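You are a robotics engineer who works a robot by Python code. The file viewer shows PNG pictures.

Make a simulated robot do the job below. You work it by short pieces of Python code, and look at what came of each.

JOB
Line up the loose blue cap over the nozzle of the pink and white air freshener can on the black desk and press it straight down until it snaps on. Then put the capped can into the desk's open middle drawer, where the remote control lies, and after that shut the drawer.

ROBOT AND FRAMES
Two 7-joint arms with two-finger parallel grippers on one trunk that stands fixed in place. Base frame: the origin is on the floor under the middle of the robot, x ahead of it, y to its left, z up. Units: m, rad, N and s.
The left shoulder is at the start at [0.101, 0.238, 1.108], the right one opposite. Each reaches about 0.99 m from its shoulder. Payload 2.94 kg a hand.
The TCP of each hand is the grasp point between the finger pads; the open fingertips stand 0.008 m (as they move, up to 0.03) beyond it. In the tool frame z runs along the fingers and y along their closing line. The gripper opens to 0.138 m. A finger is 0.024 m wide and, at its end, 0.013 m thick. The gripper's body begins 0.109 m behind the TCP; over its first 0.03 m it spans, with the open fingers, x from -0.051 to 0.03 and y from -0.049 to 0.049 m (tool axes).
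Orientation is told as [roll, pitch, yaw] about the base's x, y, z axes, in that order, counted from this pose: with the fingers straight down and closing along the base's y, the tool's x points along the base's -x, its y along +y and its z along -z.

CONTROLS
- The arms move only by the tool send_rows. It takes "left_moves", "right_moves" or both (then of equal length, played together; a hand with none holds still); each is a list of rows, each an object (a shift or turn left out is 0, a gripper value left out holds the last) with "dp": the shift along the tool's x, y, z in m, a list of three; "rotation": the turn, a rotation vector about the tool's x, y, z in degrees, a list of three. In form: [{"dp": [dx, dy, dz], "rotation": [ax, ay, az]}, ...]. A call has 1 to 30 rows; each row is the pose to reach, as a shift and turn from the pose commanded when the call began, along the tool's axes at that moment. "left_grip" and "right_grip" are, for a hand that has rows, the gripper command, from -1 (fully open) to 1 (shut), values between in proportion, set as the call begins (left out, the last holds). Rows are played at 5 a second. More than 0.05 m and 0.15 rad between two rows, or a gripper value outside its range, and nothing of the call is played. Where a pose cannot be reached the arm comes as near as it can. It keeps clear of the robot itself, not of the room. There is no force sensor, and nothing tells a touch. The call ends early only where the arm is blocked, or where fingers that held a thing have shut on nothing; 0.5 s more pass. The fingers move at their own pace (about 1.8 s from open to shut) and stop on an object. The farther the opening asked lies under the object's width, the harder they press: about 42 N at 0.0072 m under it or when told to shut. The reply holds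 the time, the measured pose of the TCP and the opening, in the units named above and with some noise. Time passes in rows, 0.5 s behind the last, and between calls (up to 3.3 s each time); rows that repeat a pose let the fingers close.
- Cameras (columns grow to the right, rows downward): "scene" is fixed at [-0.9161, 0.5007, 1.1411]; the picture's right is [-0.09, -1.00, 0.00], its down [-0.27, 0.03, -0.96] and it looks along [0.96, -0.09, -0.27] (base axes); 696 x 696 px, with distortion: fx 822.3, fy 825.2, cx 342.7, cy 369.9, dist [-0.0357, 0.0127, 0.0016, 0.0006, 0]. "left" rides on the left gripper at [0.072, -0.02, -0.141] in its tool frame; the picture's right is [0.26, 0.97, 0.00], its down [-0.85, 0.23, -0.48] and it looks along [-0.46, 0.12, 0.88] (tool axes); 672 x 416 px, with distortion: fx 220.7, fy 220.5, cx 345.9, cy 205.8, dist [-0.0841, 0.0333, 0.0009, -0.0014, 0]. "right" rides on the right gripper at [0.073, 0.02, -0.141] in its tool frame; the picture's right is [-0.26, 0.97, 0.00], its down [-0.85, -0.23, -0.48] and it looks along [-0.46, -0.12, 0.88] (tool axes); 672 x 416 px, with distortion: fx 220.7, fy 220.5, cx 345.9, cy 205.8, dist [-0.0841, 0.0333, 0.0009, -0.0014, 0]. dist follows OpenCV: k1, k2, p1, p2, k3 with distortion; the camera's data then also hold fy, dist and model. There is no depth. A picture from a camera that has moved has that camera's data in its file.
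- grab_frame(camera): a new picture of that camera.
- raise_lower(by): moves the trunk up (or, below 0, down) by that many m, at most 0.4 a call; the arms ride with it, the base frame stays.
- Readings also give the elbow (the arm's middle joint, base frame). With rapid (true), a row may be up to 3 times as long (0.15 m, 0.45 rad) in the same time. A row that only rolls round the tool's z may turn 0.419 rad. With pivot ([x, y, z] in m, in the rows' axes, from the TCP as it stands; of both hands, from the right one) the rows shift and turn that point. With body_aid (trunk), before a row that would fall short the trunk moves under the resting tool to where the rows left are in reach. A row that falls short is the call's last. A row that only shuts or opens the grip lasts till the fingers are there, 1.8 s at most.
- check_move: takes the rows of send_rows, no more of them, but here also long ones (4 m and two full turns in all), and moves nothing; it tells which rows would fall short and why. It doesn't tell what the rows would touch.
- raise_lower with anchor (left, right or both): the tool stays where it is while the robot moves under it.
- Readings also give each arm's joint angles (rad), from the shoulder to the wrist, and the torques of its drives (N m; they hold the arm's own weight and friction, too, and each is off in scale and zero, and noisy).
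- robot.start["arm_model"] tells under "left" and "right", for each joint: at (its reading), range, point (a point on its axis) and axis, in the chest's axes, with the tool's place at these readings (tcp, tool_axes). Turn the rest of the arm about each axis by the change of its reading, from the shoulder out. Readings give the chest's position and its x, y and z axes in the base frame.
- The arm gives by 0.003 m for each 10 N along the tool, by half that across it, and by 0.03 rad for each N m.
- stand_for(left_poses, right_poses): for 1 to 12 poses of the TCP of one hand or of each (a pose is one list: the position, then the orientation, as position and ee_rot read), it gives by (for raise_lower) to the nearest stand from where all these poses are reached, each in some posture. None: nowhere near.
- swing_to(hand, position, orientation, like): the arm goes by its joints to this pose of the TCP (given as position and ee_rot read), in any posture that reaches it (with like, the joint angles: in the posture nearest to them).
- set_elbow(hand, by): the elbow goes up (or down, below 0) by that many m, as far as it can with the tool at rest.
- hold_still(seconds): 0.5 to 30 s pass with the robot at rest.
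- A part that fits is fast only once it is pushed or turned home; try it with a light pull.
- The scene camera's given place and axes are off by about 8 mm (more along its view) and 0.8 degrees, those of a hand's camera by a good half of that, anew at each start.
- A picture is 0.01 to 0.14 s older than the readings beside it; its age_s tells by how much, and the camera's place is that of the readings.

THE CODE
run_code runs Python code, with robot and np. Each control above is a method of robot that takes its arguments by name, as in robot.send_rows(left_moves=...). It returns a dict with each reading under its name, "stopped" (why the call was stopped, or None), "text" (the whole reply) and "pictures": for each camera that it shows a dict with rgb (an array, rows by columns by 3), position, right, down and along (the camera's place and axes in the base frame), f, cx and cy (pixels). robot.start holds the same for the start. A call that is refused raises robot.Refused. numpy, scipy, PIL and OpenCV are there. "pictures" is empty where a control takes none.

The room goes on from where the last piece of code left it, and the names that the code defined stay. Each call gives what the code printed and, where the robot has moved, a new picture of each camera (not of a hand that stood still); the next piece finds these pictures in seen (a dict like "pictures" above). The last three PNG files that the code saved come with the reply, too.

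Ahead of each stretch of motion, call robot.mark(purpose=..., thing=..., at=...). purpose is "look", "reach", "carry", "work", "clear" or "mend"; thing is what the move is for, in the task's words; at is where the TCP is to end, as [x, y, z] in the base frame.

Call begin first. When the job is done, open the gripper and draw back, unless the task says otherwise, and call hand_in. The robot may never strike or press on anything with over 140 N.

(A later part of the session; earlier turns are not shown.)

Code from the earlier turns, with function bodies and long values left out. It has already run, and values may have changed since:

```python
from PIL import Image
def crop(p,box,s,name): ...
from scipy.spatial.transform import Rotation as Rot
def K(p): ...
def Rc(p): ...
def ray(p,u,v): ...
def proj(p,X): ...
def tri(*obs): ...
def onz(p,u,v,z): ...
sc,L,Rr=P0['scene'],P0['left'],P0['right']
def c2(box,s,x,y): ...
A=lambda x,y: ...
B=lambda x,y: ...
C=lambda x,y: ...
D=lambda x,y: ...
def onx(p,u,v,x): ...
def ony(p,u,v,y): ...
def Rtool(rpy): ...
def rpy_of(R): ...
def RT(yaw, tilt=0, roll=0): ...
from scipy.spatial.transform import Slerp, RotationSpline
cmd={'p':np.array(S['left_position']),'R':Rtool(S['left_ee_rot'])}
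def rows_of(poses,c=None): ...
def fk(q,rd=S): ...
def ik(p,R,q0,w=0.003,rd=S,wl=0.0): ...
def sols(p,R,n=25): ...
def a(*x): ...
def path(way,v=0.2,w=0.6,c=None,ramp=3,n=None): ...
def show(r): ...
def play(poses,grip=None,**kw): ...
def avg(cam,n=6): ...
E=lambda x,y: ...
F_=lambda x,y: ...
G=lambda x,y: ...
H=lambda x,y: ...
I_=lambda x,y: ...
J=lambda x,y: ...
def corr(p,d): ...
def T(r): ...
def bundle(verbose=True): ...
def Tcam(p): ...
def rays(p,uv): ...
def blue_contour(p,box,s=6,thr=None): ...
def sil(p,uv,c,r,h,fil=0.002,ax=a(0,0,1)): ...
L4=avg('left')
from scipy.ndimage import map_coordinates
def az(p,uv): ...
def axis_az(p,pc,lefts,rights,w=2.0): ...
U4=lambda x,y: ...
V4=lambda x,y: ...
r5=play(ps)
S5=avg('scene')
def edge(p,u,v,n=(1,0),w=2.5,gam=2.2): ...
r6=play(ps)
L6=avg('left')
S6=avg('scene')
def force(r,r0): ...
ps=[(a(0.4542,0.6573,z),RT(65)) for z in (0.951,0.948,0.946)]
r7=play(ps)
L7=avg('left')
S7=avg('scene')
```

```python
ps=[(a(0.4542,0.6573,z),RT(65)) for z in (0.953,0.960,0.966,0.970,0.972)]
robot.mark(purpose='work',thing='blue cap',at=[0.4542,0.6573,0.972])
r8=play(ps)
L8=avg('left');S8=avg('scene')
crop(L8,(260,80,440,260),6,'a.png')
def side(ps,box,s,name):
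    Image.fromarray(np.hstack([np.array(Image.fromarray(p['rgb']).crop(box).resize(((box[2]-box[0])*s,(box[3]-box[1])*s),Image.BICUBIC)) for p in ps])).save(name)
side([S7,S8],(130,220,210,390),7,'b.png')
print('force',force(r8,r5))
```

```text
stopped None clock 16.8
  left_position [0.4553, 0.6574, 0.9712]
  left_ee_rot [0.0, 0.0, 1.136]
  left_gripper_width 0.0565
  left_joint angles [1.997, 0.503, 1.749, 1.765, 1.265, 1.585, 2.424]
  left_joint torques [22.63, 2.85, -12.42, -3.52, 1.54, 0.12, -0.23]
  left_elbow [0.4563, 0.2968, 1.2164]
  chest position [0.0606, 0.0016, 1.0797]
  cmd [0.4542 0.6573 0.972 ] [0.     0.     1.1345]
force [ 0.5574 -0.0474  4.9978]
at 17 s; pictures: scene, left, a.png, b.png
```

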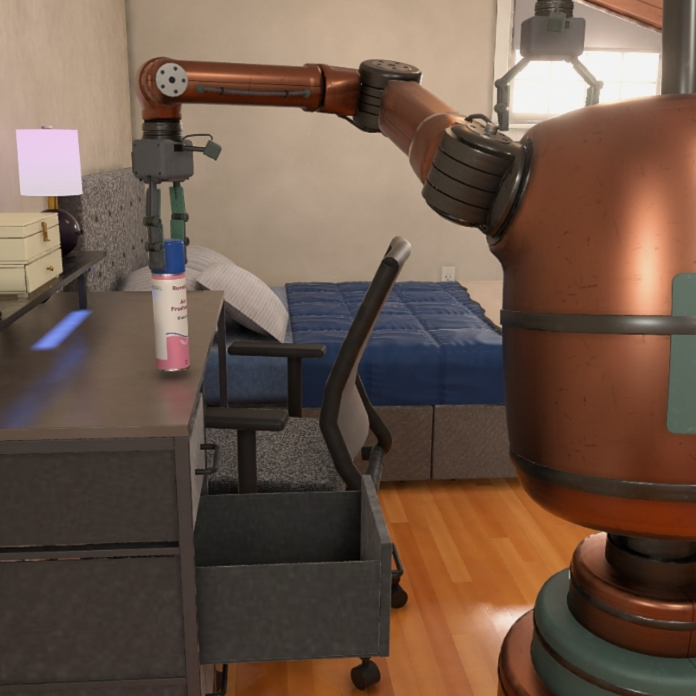

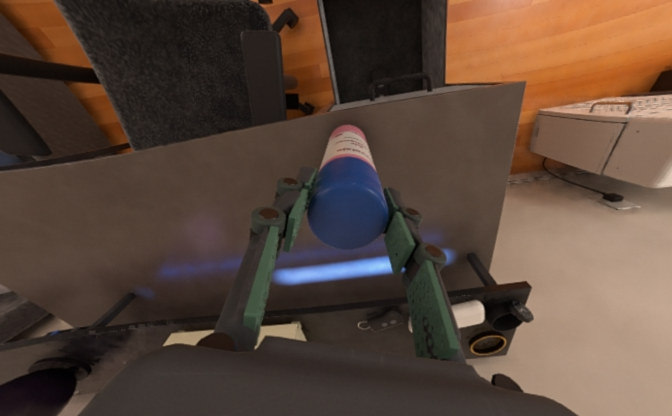

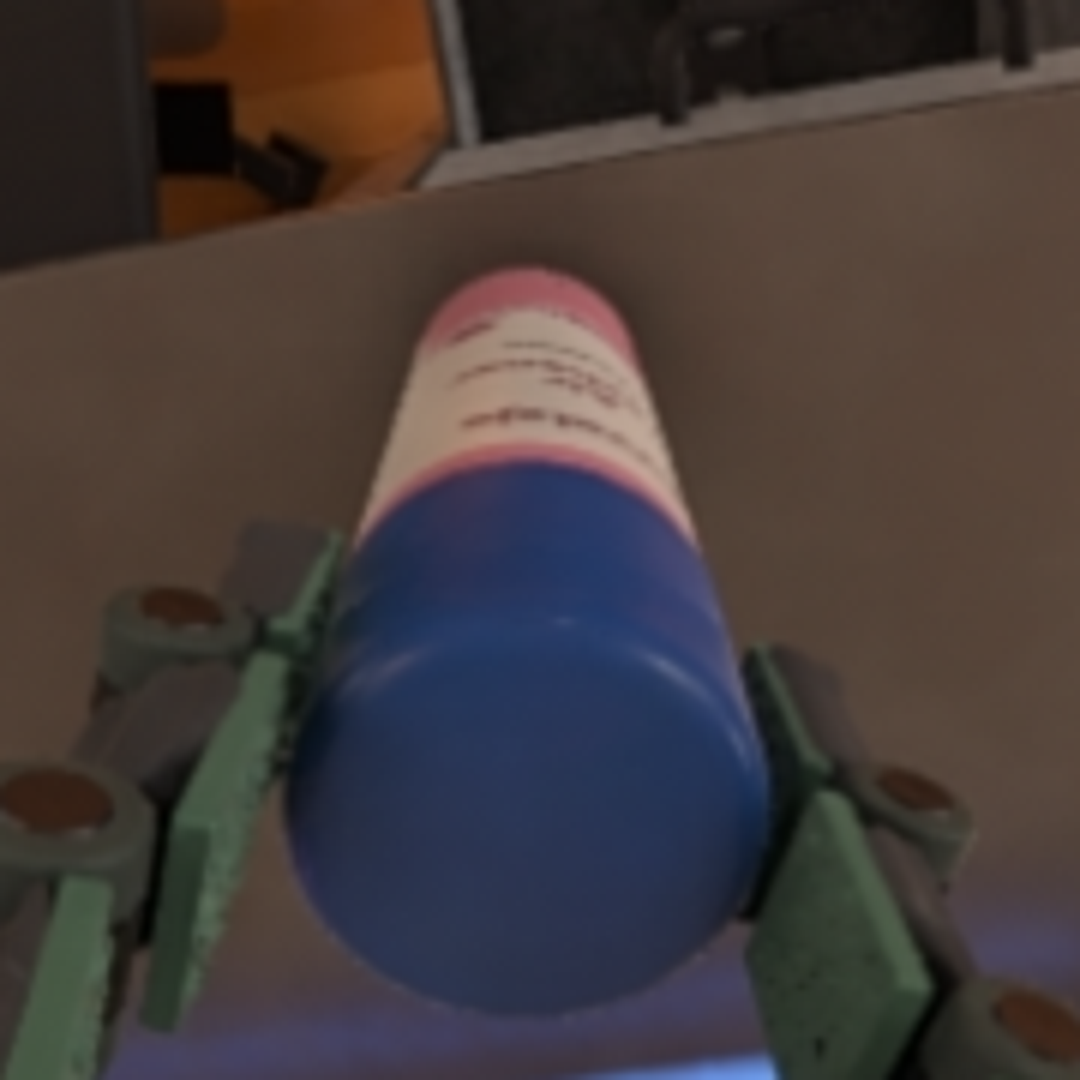

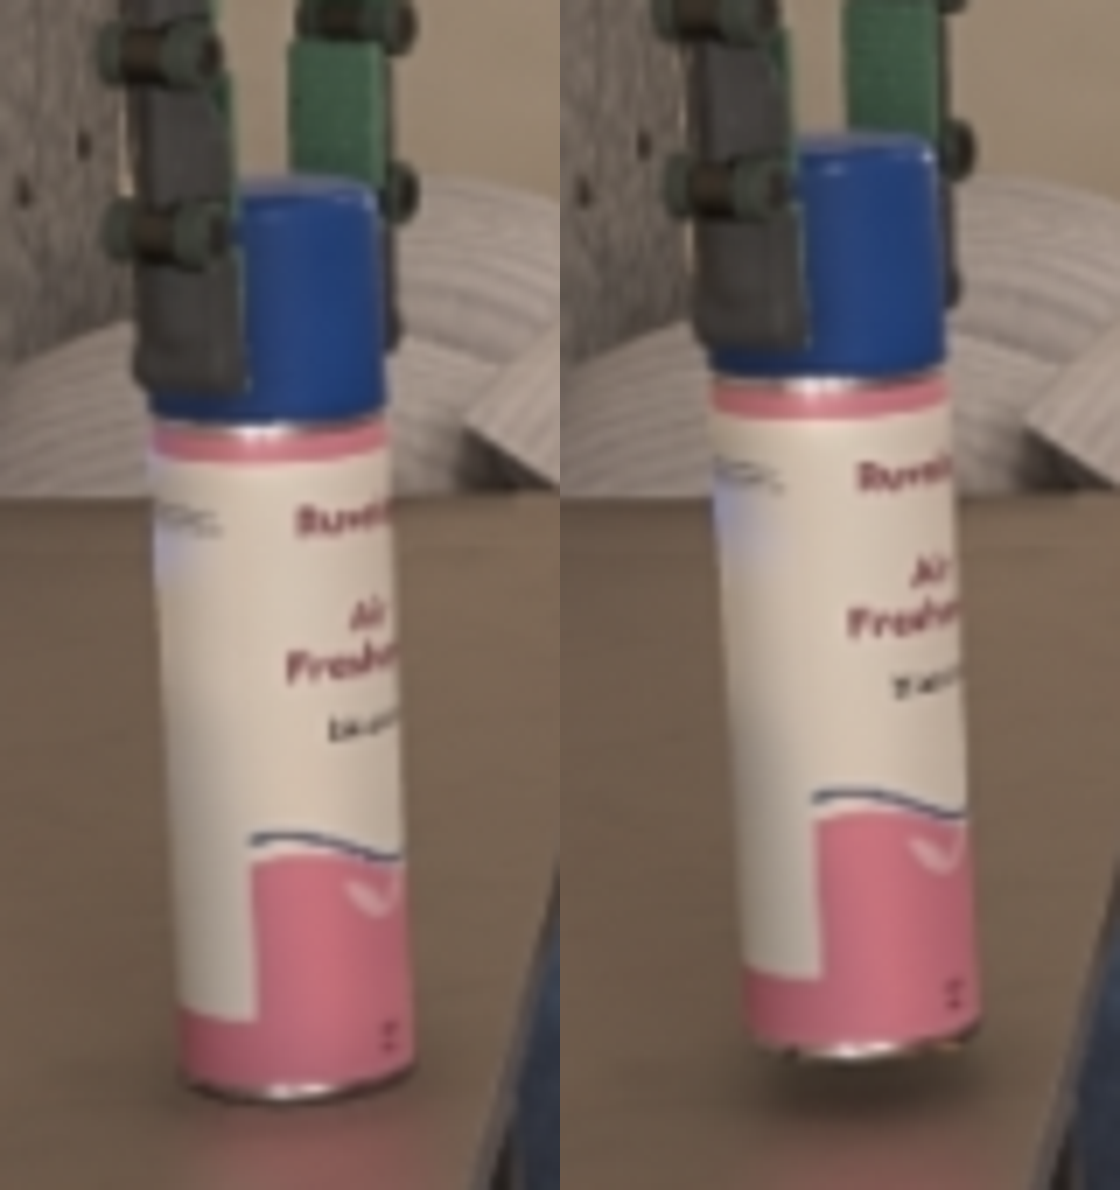

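```python
cx,cy=0.4542,0.6573
def plan(ys,tl,yf=0,F=np.eye(3)):
    return [(a(cx,cy,0.96),RT(65)),(a(cx,cy,0.915),RT((65+ys)/2,tl/2)),(a(cx,cy,0.85),RT(ys,tl)),
     (a(cx,cy-0.01,0.885),RT(ys,tl-3)),(a(0.43,0.54,0.86),RT((2*ys+yf)/3,tl-35)),(a(0.37,0.46,0.73),RT(yf,tl-75)),(a(0.33,0.45,0.60),RT(yf,tl-90)),(a(0.33,0.45,0.385),RT(yf,tl-90))]
for ys in (-15,0,15,30):
    for tl in (60,68,76):
        print(ys,tl,robot.check_move(left_moves=rows_of(plan(ys,tl)))['text'][:170])
def track(way,q,rd,n=6,wl=0.02):
    p0,R0_=cmd['p'],cmd['R']
    for p,R in way:
        sl=Slerp([0,1],Rot.from_matrix([R0_,R]))
        for t in np.linspace(0,1,n+1)[1:]:
            q,e=ik(p0+(p-p0)*t,sl(t).as_matrix(),q,w=0.01,rd=rd,wl=wl)
        pts=fk(q,rd)[2]
        print(p,q.round(2),round(e,3),'elbow',pts[3].round(2),'wrist',pts[5].round(2));p0,R0_=p,R
track(plan(0,68),np.array(r8['left_joint angles']),r8)
```

```text
-15 60 every row is in reach
-15 68 every row is in reach
-15 76 every row is in reach
0 60 every row is in reach
0 68 every row is in reach
0 76 every row is in reach
15 60 every row is in reach
15 68 every row is in reach
15 76 left hand would fall short: row 3, 5, 6 (row 3: joint 3, 5 at its end (1 is at the shoulder); short by 0.008 m and 0.087 rad; another posture of the arm reaches the last 
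30 60 every row is in reach
30 68 left hand would fall short: row 3 (row 3: joint 3, 5 at its end (1 is at the shoulder); short by 0.015 m and 0.14 rad; another posture of the arm reaches the last pose; w
30 76 left hand would fall short: row 3, 4, 5, 6, 7 (row 3: joint 3, 5 at its end (1 is at the shoulder); short by 0.03 m and 0.332 rad; another posture of the arm reaches the 
[0.4542 0.6573 0.96  ] [1.98 0.5  1.77 1.78 1.28 1.57 2.42] 0.0 elbow [0.46 0.3  1.21] wrist [0.45 0.66 1.22]
[0.4542 0.6573 0.915 ] [1.92 0.35 1.99 2.29 2.11 1.44 1.38] 0.0 elbow [0.47 0.25 1.17] wrist [0.33 0.58 1.13]
[0.4542 0.6573 0.85  ] [2.   1.09 2.53 2.13 2.12 1.73 0.25] 0.001 elbow [0.37 0.48 1.22] wrist [0.22 0.66 0.95]
[0.4542 0.6473 0.885 ] [2.46 1.24 2.35 2.2  1.95 1.36 0.17] 0.0 elbow [0.28 0.5  1.31] wrist [0.22 0.65 0.99]
[0.43 0.54 0.86] [2.54 0.78 2.38 2.46 1.97 0.92 0.41] 0.001 elbow [0.34 0.35 1.37] wrist [0.29 0.54 1.08]
[0.37 0.46 0.73] [ 1.84 -0.04  2.26  2.39  1.74  1.28  1.15] 0.0 elbow [0.46 0.12 1.08] wrist [0.4  0.46 0.98]
[0.33 0.45 0.6 ] [ 1.53 -0.17  2.28  2.15  1.75  1.25  1.41] 0.0 elbow [0.43 0.11 0.96] wrist [0.43 0.45 0.84]
[0.33  0.45  0.385] [ 1.1  -0.16  2.24  1.57  1.96  1.11  1.71] 0.0 elbow [0.36 0.16 0.83] wrist [0.43 0.45 0.62]
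at 17 s; pictures: scene
```

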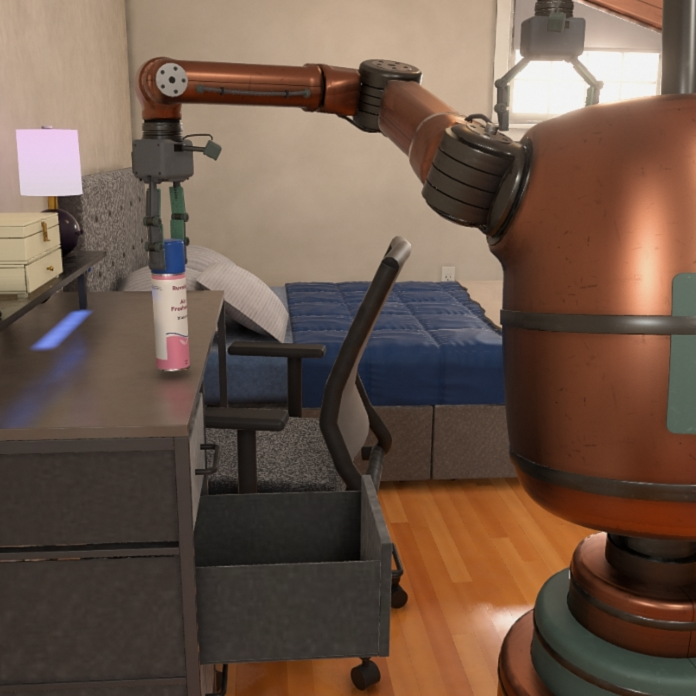

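```python
robot.mark(purpose='carry',thing='capped air freshener can',at=[cx,cy,0.9605])
r9=play([(a(cx,cy,z),RT(65,t)) for z,t in ((0.968,0.2),(0.9635,0.4),(0.9605,0.45))])
robot.mark(purpose='clear',thing='blue cap',at=[cx,cy,0.9605])
r10=play([(cmd['p'],cmd['R'])],grip=-0.55)
way=[(a(cx+0.002*t,cy,0.9605+(0.852-0.9605)*t**1.25),RT(65*(1-t)**1.15,70*t)) for t in np.linspace(0,1,11)[1:]]
ps=path(way,w=0.6)
print(len(ps),robot.check_move(left_moves=rows_of(ps))['text'])
```

```text
stopped None clock 17.8
  left_position [0.4546, 0.6561, 0.9615]
  left_ee_rot [0.001, -0.009, 1.134]
  left_gripper_width 0.0565
  left_joint angles [1.983, 0.492, 1.763, 1.782, 1.288, 1.566, 2.416]
  left_joint torques [21.95, 1.63, -11.76, -2.99, 1.06, 0.05, -0.26]
  left_elbow [0.4593, 0.2982, 1.2094]
  chest position [0.0604, 0.0015, 1.0798]
  cmd [0.4542 0.6573 0.9605] [ 0.     -0.0079  1.1345]
stopped None clock 19.0
  left_position [0.4541, 0.6562, 0.961]
  left_ee_rot [0.001, -0.009, 1.134]
  left_gripper_width 0.1067
  left_joint angles [1.981, 0.492, 1.763, 1.785, 1.288, 1.564, 2.414]
  left_joint torques [21.35, 3.3, -11.44, -3.07, 1.23, 0.09, -0.2]
  left_elbow [0.4602, 0.2969, 1.2088]
  chest position [0.0605, 0.0015, 1.0797]
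  cmd [0.4542 0.6573 0.9605] [ 0.     -0.0079  1.1345]
17 every row is in reach
at 19 s; pictures: scene, left
```

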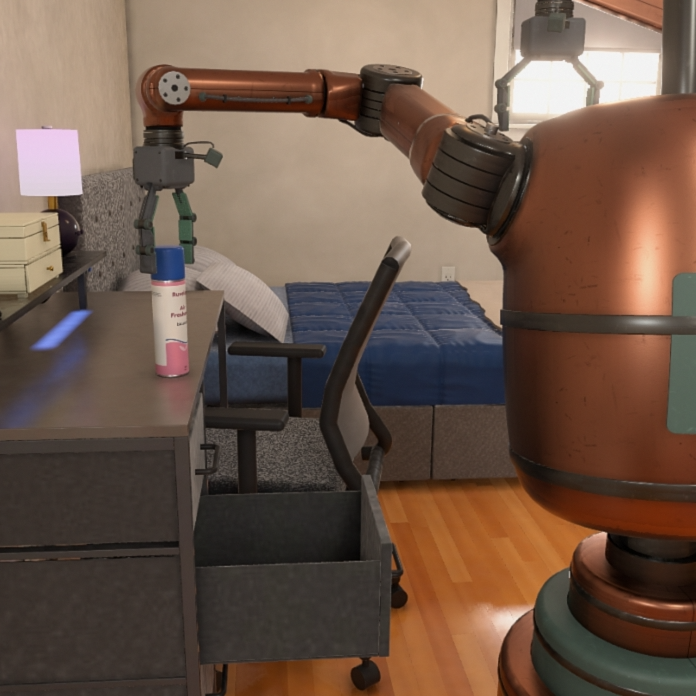

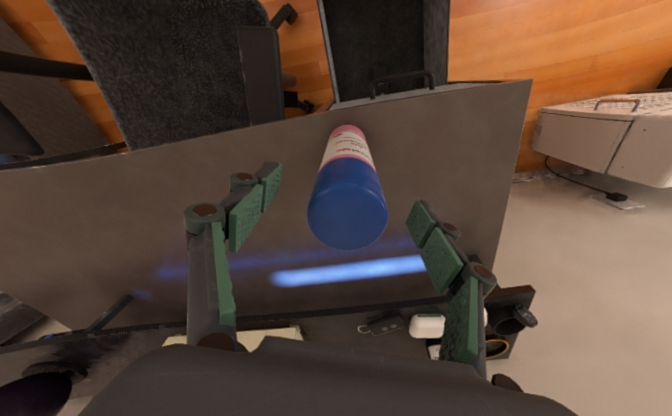

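```python
ps=path(way,w=0.5)
robot.mark(purpose='reach',thing='capped air freshener can',at=ps[-1][0].tolist())
r11=play(ps)
L11=avg('left',3);S11=avg('scene',3)
crop(S11,(80,190,280,420),5,'b.png')
```

```text
stopped None clock 23.6
  left_position [0.4555, 0.6564, 0.8522]
  left_ee_rot [-0.003, -1.224, 0.003]
  left_gripper_width 0.1067
  left_joint angles [1.88, 1.005, 2.553, 2.112, 2.208, 1.864, 0.307]
  left_joint torques [14.49, 1.92, -6.95, -1.36, 1.03, 1.38, -0.2]
  left_elbow [0.3906, 0.4676, 1.1891]
  chest position [0.059, 0.0007, 1.0824]
  cmd [0.4562 0.6573 0.852 ] [-0.     -1.2217  0.    ]
at 24 s; pictures: scene, left, b.png
```

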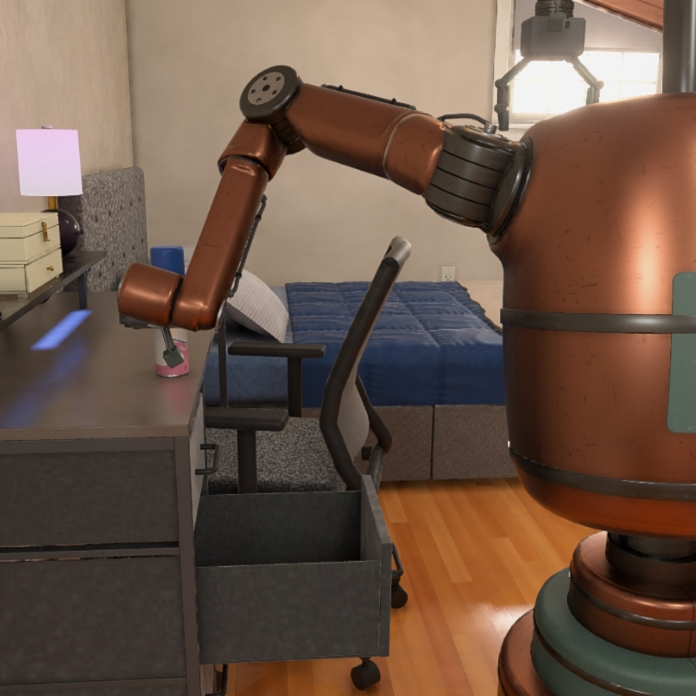

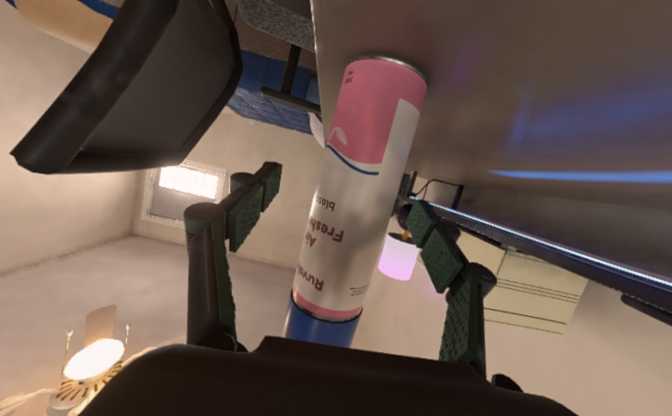

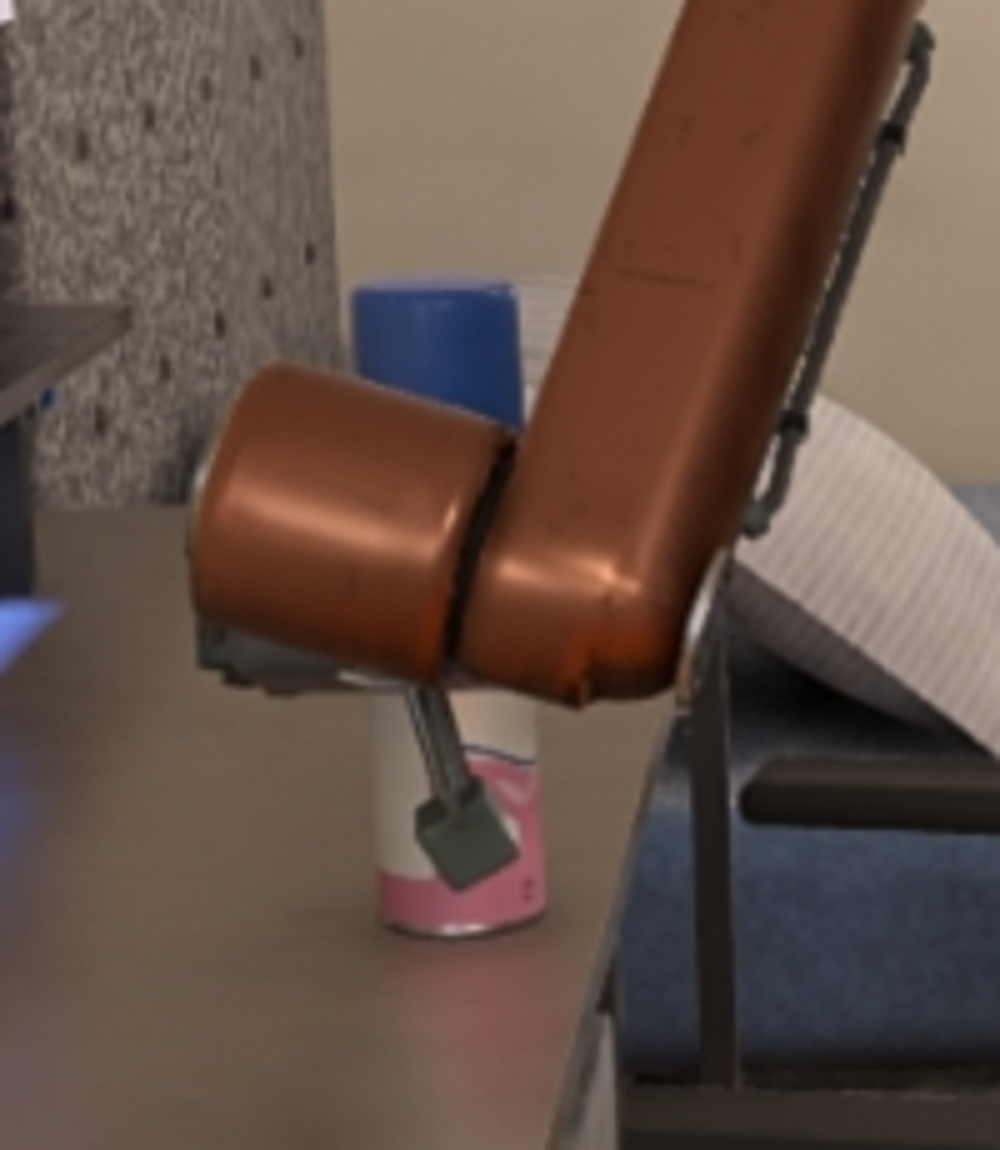

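```python
l=az(L11,[edge(L11,*x,w=4) for x in [(337,100),(331,125),(300,262)]]);r=az(L11,[edge(L11,*x,w=4) for x in [(421,110),(412,145),(372,285)]])
print(np.degrees(l),np.degrees(r))
al,ar=np.median(l),np.median(r);dd=0.028/np.sin(abs(al-ar)/2);print(L11['position'][:2]+dd*a(np.cos((al+ar)/2),np.sin((al+ar)/2)))
def gam(p,box,s,name,g=0.5):
    Image.fromarray((255*(p['rgb']/255.)**g).astype('uint8')).crop(box).resize(((box[2]-box[0])*s,(box[3]-box[1])*s),Image.BICUBIC).save(name)
gam(L4,(290,0,470,120),7,'a.png')
for n,pt in dict(fl_near_front=(228,152),fl_far_front=(163,490),fl_far_back=(530,590),fl_near_back=(635,283)).items(): print(n,[onz(L,*B(*pt),z) for z in (0.34,0.36)])
for n,pt in dict(top_near_front=(205,120),top_near_back=(645,255),top_far_front=(135,528),top_far_back=(510,635)).items(): print(n,onz(L,*B(*pt),0.525))
for pt in [(320,0),(335,100),(440,0),(439,82)]: print(onz(L4,*pt,0.525))
```

```text
[-1.5048 -1.5981 -1.8839] [18.697  18.9816 18.793 ]
[0.4548 0.6613]
fl_near_front [array([0.2039, 0.3307, 0.34  ]), array([0.2055, 0.3328, 0.36  ])]
fl_far_front [array([0.4672, 0.3334, 0.34  ]), array([0.4635, 0.3354, 0.36  ])]
fl_far_back [array([0.4659, 0.6694, 0.34  ]), array([0.4623, 0.6647, 0.36  ])]
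fl_near_back [array([0.2055, 0.6678, 0.34  ]), array([0.2071, 0.6631, 0.36  ])]
top_near_front [0.2054 0.3323 0.525 ]
top_near_back [0.2027 0.6244 0.525 ]
top_far_front [0.4639 0.338  0.525 ]
top_far_back [0.4678 0.6225 0.525 ]
[0.4659 0.3979 0.525 ]
[0.4735 0.6077 0.525 ]
[0.2018 0.4429 0.525 ]
[0.2029 0.6083 0.525 ]
at 24 s; pictures: a.png
```

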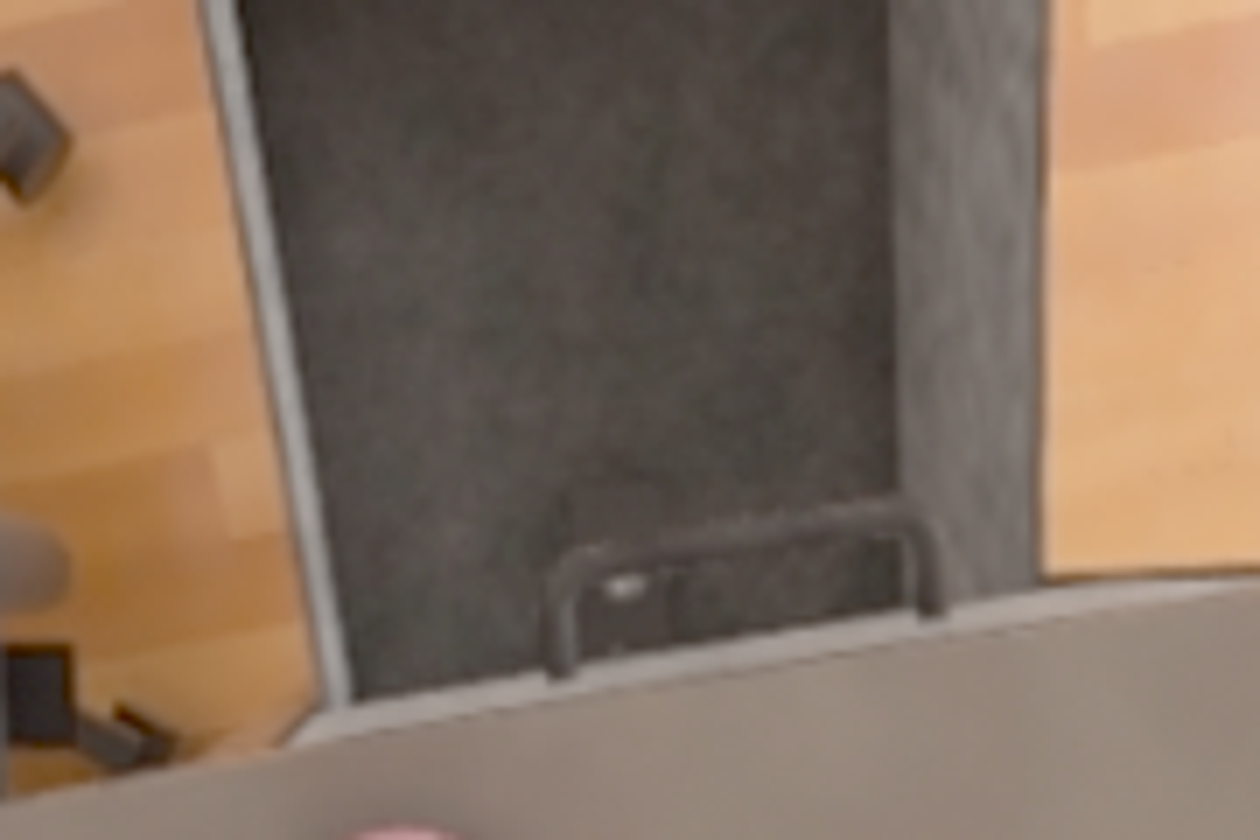

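```python
robot.mark(purpose='reach',thing='capped air freshener can',at=[0.4525,0.6585,0.852])
r12=play([(a(0.4562,0.6573,0.852)+(a(0.4525,0.6585,0.852)-a(0.4562,0.6573,0.852))*t,RT(0,70)) for t in (0.5,0.85,1.0)],grip=0.45)
L12=avg('left',3)
```

```text
stopped None clock 24.8
  left_position [0.4513, 0.6595, 0.8535]
  left_ee_rot [-0.006, -1.224, 0.006]
  left_gripper_width 0.0558
  left_joint angles [1.953, 1.08, 2.55, 2.115, 2.14, 1.794, 0.258]
  left_joint torques [14.21, 0.04, -5.43, -1.74, 0.9, 1.62, -0.11]
  left_elbow [0.3716, 0.4815, 1.2066]
  chest position [0.06, 0.0003, 1.08]
  cmd [0.4525 0.6585 0.852 ] [ 0.     -1.2217  0.    ]
at 25 s; pictures: scene, left
```

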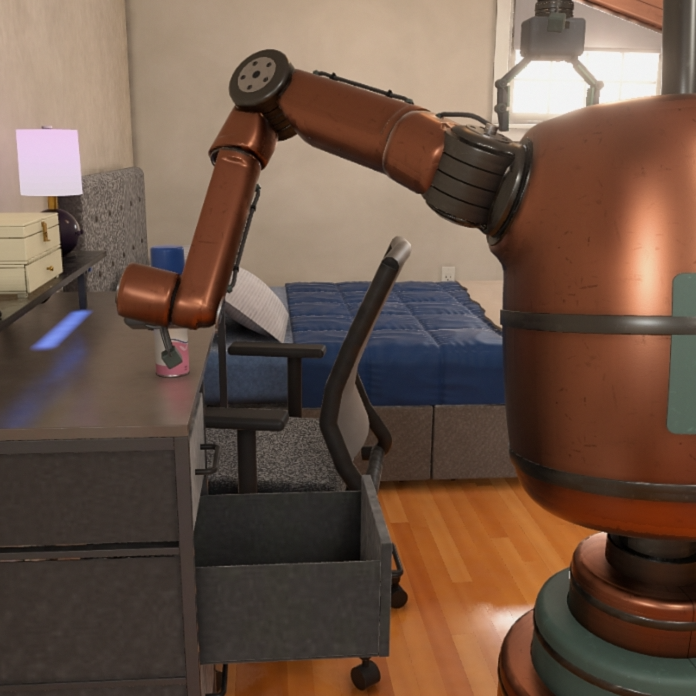

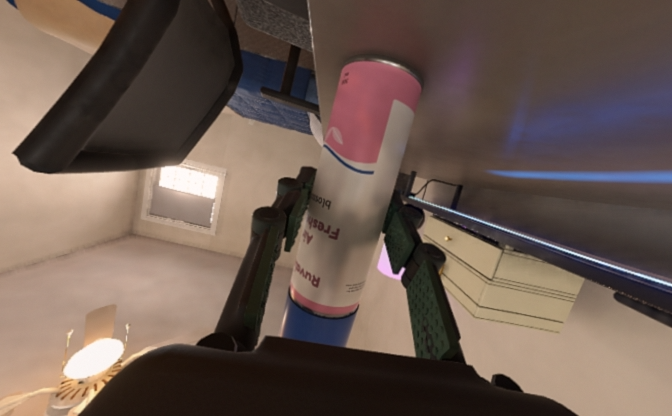

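```python
way=[(a(0.4525,0.655,0.882),RT(0,68)),(a(0.445,0.60,0.892),RT(0,54)),(a(0.425,0.525,0.85),RT(0,34)),(a(0.365,0.462,0.725),RT(0,-4)),(a(0.323,0.45,0.60),RT(0,-20))]
ps=path(way,v=0.18,w=0.5)
ck=robot.check_move(left_moves=rows_of(ps))['text'];print(len(ps),ck)
if ck.startswith('every'):
    robot.mark(purpose='carry',thing='capped air freshener can',at=[0.323,0.45,0.39])
    r13=play(ps)
    L13=avg('left');S13=avg('scene')
    gam(L13,(130,0,560,380),3,'a.png',0.6)
    crop(S13,(170,330,420,696),3,'b.png')
```

```text
20 every row is in reach
stopped None clock 29.7
  left_position [0.3233, 0.4502, 0.6009]
  left_ee_rot [-0.001, 0.346, 0.002]
  left_gripper_width 0.0558
  left_joint angles [1.679, -0.019, 2.498, 2.185, 1.752, 1.025, 1.3]
  left_joint torques [20.5, 5.66, -9.44, 4.31, 0.36, -0.24, -0.2]
  left_elbow [0.4596, 0.1381, 1.0227]
  chest position [0.0595, -0.0009, 1.0818]
  cmd [0.323 0.45  0.6  ] [0.     0.3491 0.    ]
at 30 s; pictures: scene, left, a.png, b.png
```

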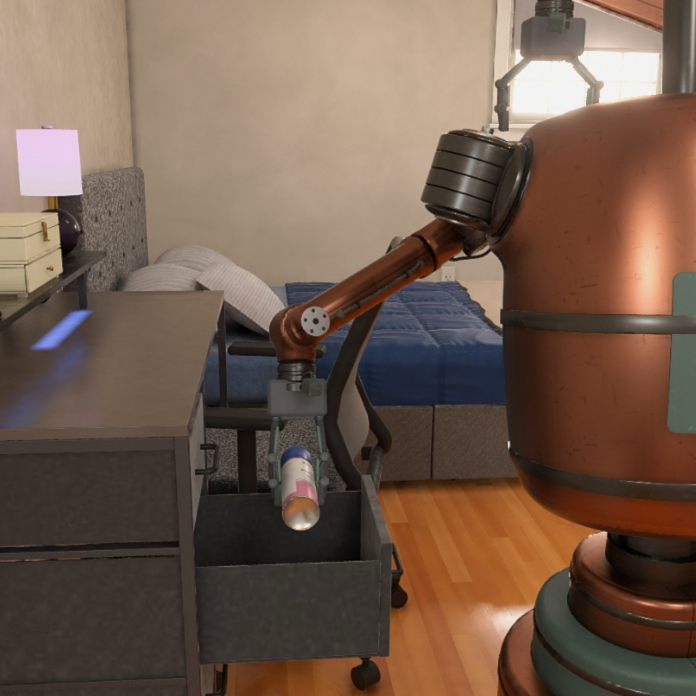

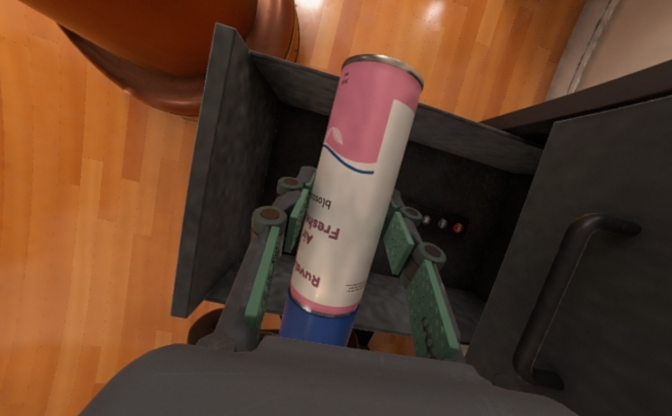

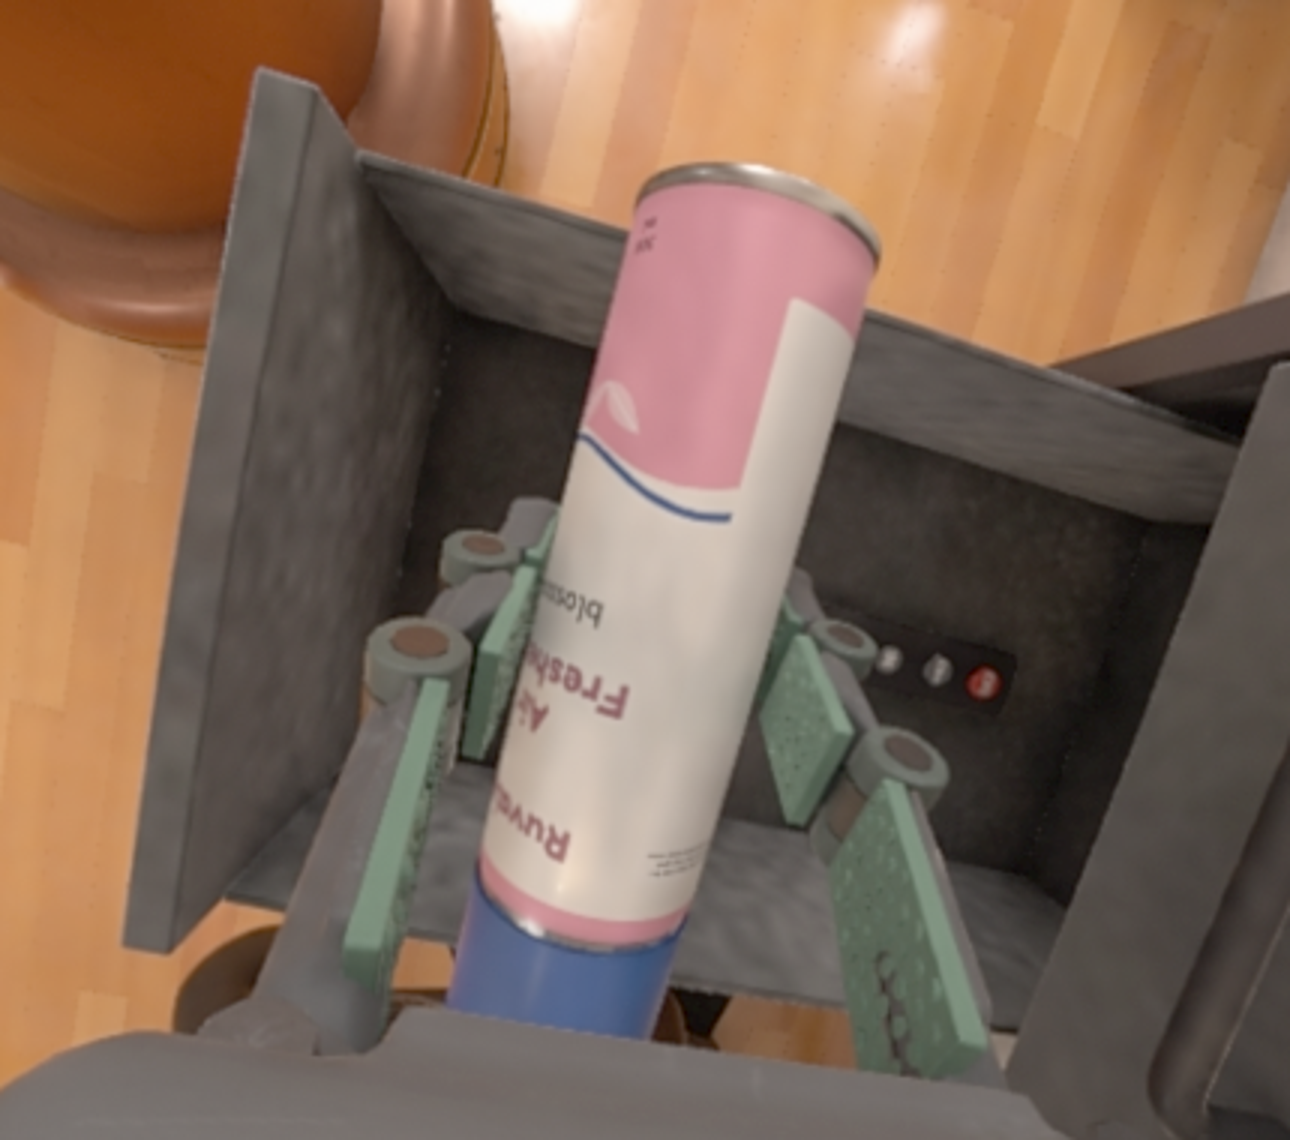

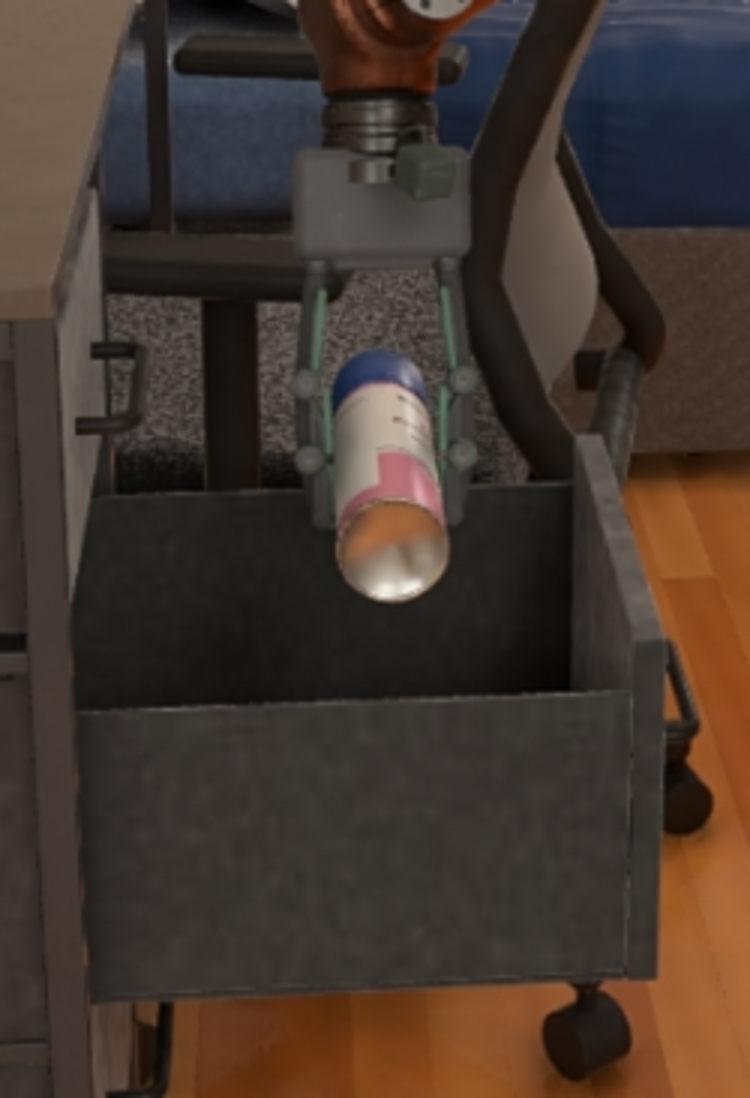

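```python
W=lambda x,y:c2((130,0),3,x,y)
print('front top near out',tri((L13,*W(260,67)),(sc,*D(886,652))),tri((L13,*W(260,67)),(L,*B(180,100))))
print('front top far out',tri((L13,*W(122,945)),(sc,*D(803,380))),tri((L13,*W(122,945)),(L,*B(100,533))))
print('side near',tri((L13,*W(358,152)),(sc,*D(838,724))))
print('side far',tri((L13,*W(226,897)),(sc,*D(762,442))))
print('red',tri((L13,*W(984,683)),(Rr,*C(682,20))))
print('b3',tri((L13,*W(937,670)),(Rr,*C(624,42))))
print('b2',tri((L13,*W(888,659)),(Rr,*C(570,61))),tri((L13,*W(888,659)),(L,*B(542,434))))
print('floor near front',tri((L13,*W(455,307)),(L,*B(228,152))))
for z in (0.515,0.525):print('top',z,[onz(L13,*W(*p),z) for p in [(358,154),(1060,374),(226,897),(840,1003)]])
for z in (0.345,0.355,0.365):print('floor',z,[onz(L13,*W(*p),z) for p in [(455,307),(1150,518),(340,785),(1020,873)]])
print('can base',[onz(L13,*W(*p),0.598) for p in [(637,200),(880,250)]],onz(L13,*W(765,165),0.626))
print(proj(S13,r13['left_position']))
```

```text
front top near out (array([0.205 , 0.3161, 0.5492]), [array([6.1, 2.6]), array([ 2.5, -1.5])]) (array([0.2049, 0.3173, 0.5558]), [array([ 3.6, -2.5]), array([-0.9,  0.8])])
front top far out (array([0.4858, 0.3122, 0.5421]), [array([ 5.5, -1.6]), array([ 1.9, -1.6])]) (array([0.4638, 0.3221, 0.5702]), [array([-1.1, -0.9]), array([0.3, 0.2])])
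side near (array([0.2069, 0.3333, 0.5183]), [array([5.2, 1.9]), array([ 2.9, -1.3])])
side far (array([0.4828, 0.3313, 0.5123]), [array([ 4.2, -0.6]), array([ 2. , -1.2])])
red (array([0.3432, 0.6814, 0.3888]), [array([-4.3, -1.2]), array([ 3.2, -1.5])])
b3 (array([0.3431, 0.6615, 0.3669]), [array([-3.9, -1.9]), array([ 3. , -0.7])])
b2 (array([0.3437, 0.6333, 0.3561]), [array([-3.2, -2.4]), array([2.5, 0. ])]) (array([0.3384, 0.6232, 0.3919]), [array([ 1.1, -2.3]), array([-0.5,  1. ])])
floor near front (array([0.2069, 0.3302, 0.3537]), [array([ 1.4, -0.8]), array([-0.6,  0.4])])
top 0.515 [array([0.2059, 0.3269, 0.515 ]), array([0.2053, 0.5929, 0.515 ]), array([0.4827, 0.3278, 0.515 ]), array([0.4823, 0.5871, 0.515 ])]
top 0.525 [array([0.2098, 0.3311, 0.525 ]), array([0.2093, 0.5863, 0.525 ]), array([0.4753, 0.332 , 0.525 ]), array([0.4749, 0.5807, 0.525 ])]
floor 0.345 [array([0.2068, 0.326 , 0.345 ]), array([0.2079, 0.8057, 0.345 ]), array([0.5127, 0.3161, 0.345 ]), array([0.4798, 0.8019, 0.345 ])]
floor 0.355 [array([0.2091, 0.3285, 0.355 ]), array([0.2102, 0.7966, 0.355 ]), array([0.5076, 0.3188, 0.355 ]), array([0.4755, 0.7929, 0.355 ])]
floor 0.365 [array([0.2114, 0.3311, 0.365 ]), array([0.2125, 0.7875, 0.365 ]), array([0.5025, 0.3216, 0.365 ]), array([0.4712, 0.7839, 0.365 ])]
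can base [array([0.2313, 0.4242, 0.598 ]), array([0.2248, 0.4827, 0.598 ])] [0.2302 0.4472 0.626 ]
[[301.5207 481.7348]]
at 30 s; pictures: none, as the robot has not moved
```

```python
X3=lambda x,y:c2((170,330),3,x,y)
print('can base in scene',onx(S13,*X3(392,550),0.229),'drawer underside',onx(S13,*X3(392,990),0.208))
ps=path([(a(0.329,0.448,0.55),RT(0,-20)),(a(0.329,0.448,0.396),RT(0,-20))],v=0.11,ramp=4)
ck=robot.check_move(left_moves=rows_of(ps))['text'];print(len(ps),ck)
if ck.startswith('every'):
    robot.mark(purpose='carry',thing='capped air freshener can',at=[0.329,0.448,0.39])
    r14=play(ps)
    L14=avg('left');S14=avg('scene')
    gam(L14,(0,0,672,416),2,'a.png',0.6)
    crop(S14,(170,330,420,696),3,'b.png')
```

```text
can base in scene [0.229  0.4566 0.5909] drawer underside [0.208  0.4612 0.3479]
13 every row is in reach
stopped None clock 32.7
  left_position [0.3288, 0.4468, 0.3971]
  left_ee_rot [-0.001, 0.346, 0.002]
  left_gripper_width 0.0558
  left_joint angles [1.121, -0.175, 2.262, 1.642, 2.018, 1.105, 1.644]
  left_joint torques [17.02, 6.97, -7.53, 5.74, 0.42, 0.1, -0.25]
  left_elbow [0.3648, 0.153, 0.8363]
  chest position [0.0592, -0.0008, 1.082]
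  cmd [0.329 0.448 0.396] [0.     0.3491 0.    ]
at 33 s; pictures: scene, left, a.png, b.png
```

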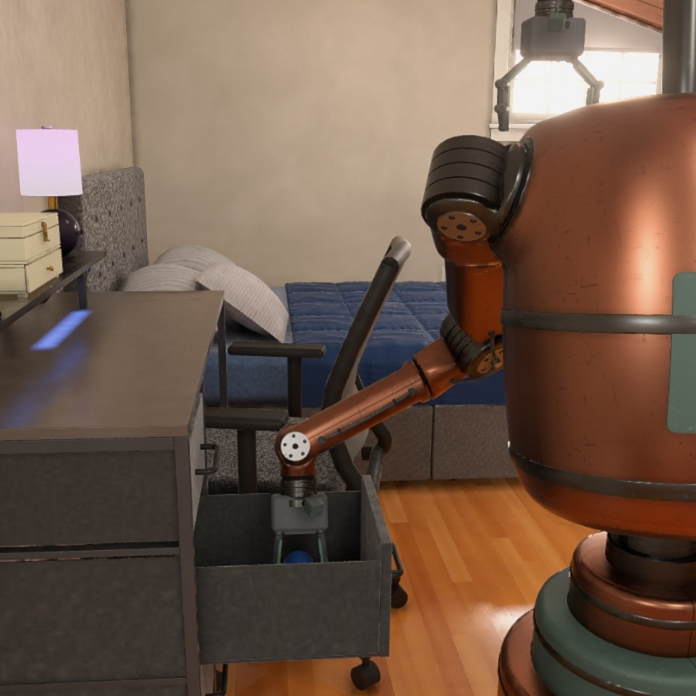

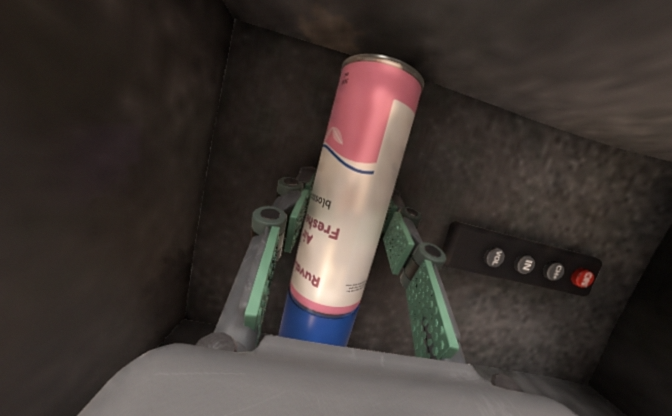

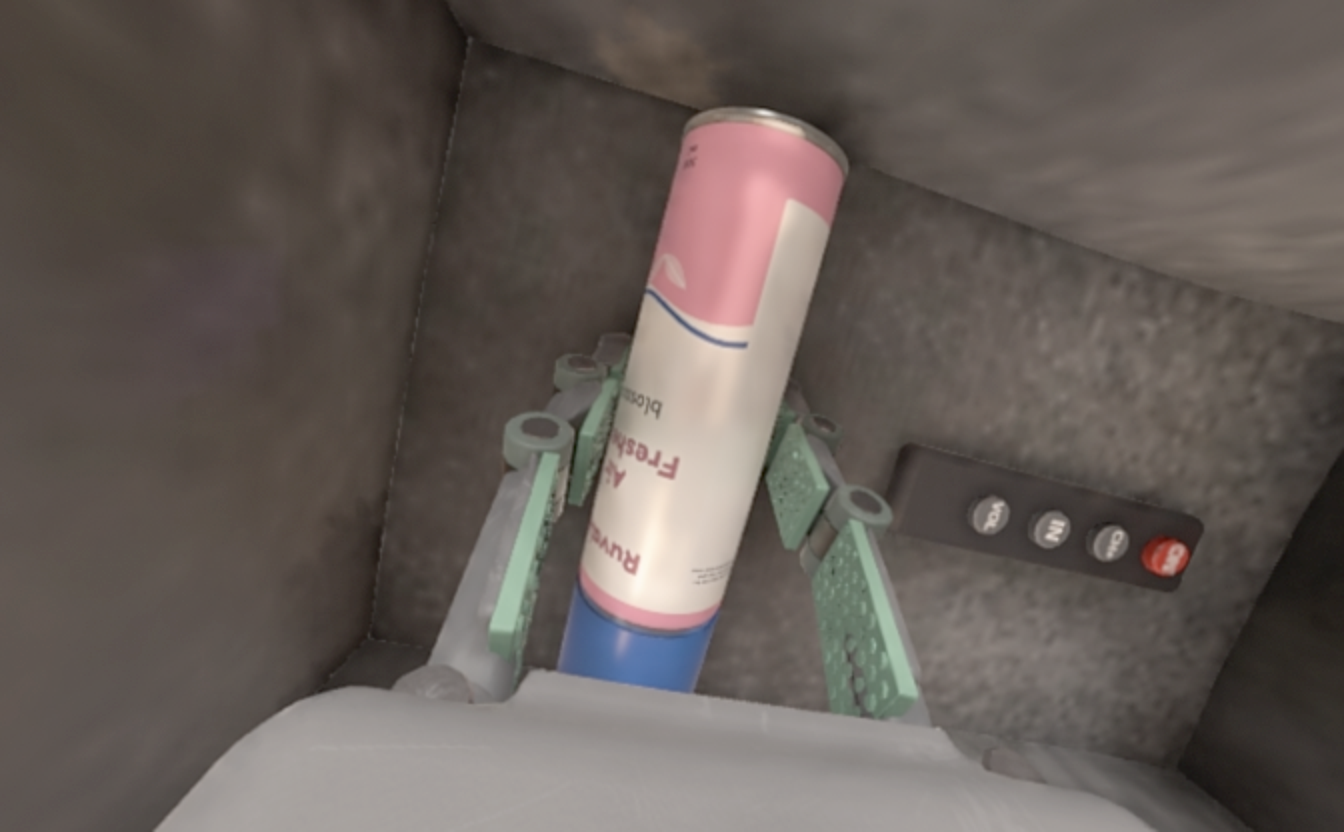

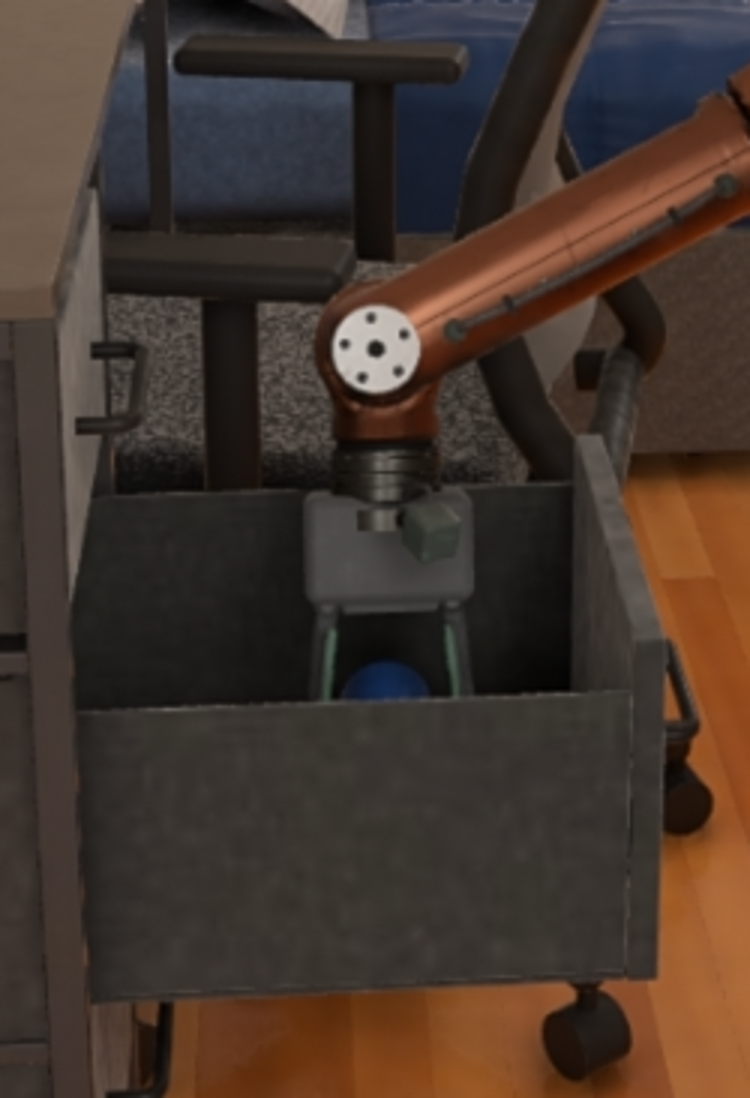

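```python
print(tri((L13,*W(455,307)),(L14,*J(470,38))))
print(tri((L13,*W(1020,873)),(L14,*J(1178,768))))
print(tri((L13,*W(984,683)),(L14,*J(1167,556))),tri((L13,*W(937,670)),(L14,*J(1110,543))))
for z in (0.35,0.355,0.36,0.365):print(z,[onz(L14,*J(*p),z) for p in [(470,38),(370,638),(1178,768),(1330,318)]])
print('remote',[onz(L14,*J(*p),0.375) for p in [(912,445),(895,532),(1203,520),(1178,592)]])
```

```text
(array([0.2096, 0.3291, 0.357 ]), [array([0., 0.]), array([-0.,  0.])])
(array([0.469 , 0.7782, 0.3711]), [array([-0.1,  0.1]), array([ 0.2, -0.2])])
(array([0.3445, 0.6907, 0.3885]), [array([-0.3,  0.6]), array([ 0.6, -1.1])]) (array([0.344 , 0.6566, 0.3895]), [array([-0.4,  0.8]), array([ 0.8, -1.5])])
0.35 [array([0.206 , 0.3255, 0.35  ]), array([0.4864, 0.3257, 0.35  ]), array([0.4878, 0.8184, 0.35  ]), array([0.2064, 0.7762, 0.35  ])]
0.355 [array([0.2085, 0.3281, 0.355 ]), array([0.4821, 0.3283, 0.355 ]), array([0.4834, 0.8089, 0.355 ]), array([0.2089, 0.7677, 0.355 ])]
0.36 [array([0.2111, 0.3306, 0.36  ]), array([0.4777, 0.3308, 0.36  ]), array([0.4791, 0.7993, 0.36  ]), array([0.2115, 0.7591, 0.36  ])]
0.365 [array([0.2136, 0.3331, 0.365 ]), array([0.4734, 0.3333, 0.365 ]), array([0.4747, 0.7898, 0.365 ]), array([0.214 , 0.7506, 0.365 ])]
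remote [array([0.3249, 0.5515, 0.375 ]), array([0.3661, 0.5574, 0.375 ]), array([0.3259, 0.7229, 0.375 ]), array([0.3663, 0.7271, 0.375 ])]
at 33 s; pictures: none, as the robot has not moved
```

```python
robot.mark(purpose='carry',thing='capped air freshener can',at=[0.33,0.448,0.388])
r15=play([(a(0.33,0.448,z),RT(0,-20)) for z in (0.392,0.389,0.388)])
print(force(r15,r14))
L15=avg('left',3)
gam(L15,(0,0,672,416),2,'a.png',0.6)
```

```text
stopped None clock 33.5
  left_position [0.3306, 0.4475, 0.3929]
  left_ee_rot [-0.001, 0.348, 0.002]
  left_gripper_width 0.0558
  left_joint angles [1.114, -0.168, 2.26, 1.623, 2.011, 1.1, 1.655]
  left_joint torques [16.25, 6.69, -6.71, 3.72, 1.21, -0.54, -0.22]
  left_elbow [0.3597, 0.1586, 0.8316]
  chest position [0.0584, 0.0, 1.0827]
  cmd [0.33  0.448 0.388] [0.     0.3491 0.    ]
[ 1.9413  2.0126 -9.0932]
at 33 s; pictures: scene, left, a.png
```

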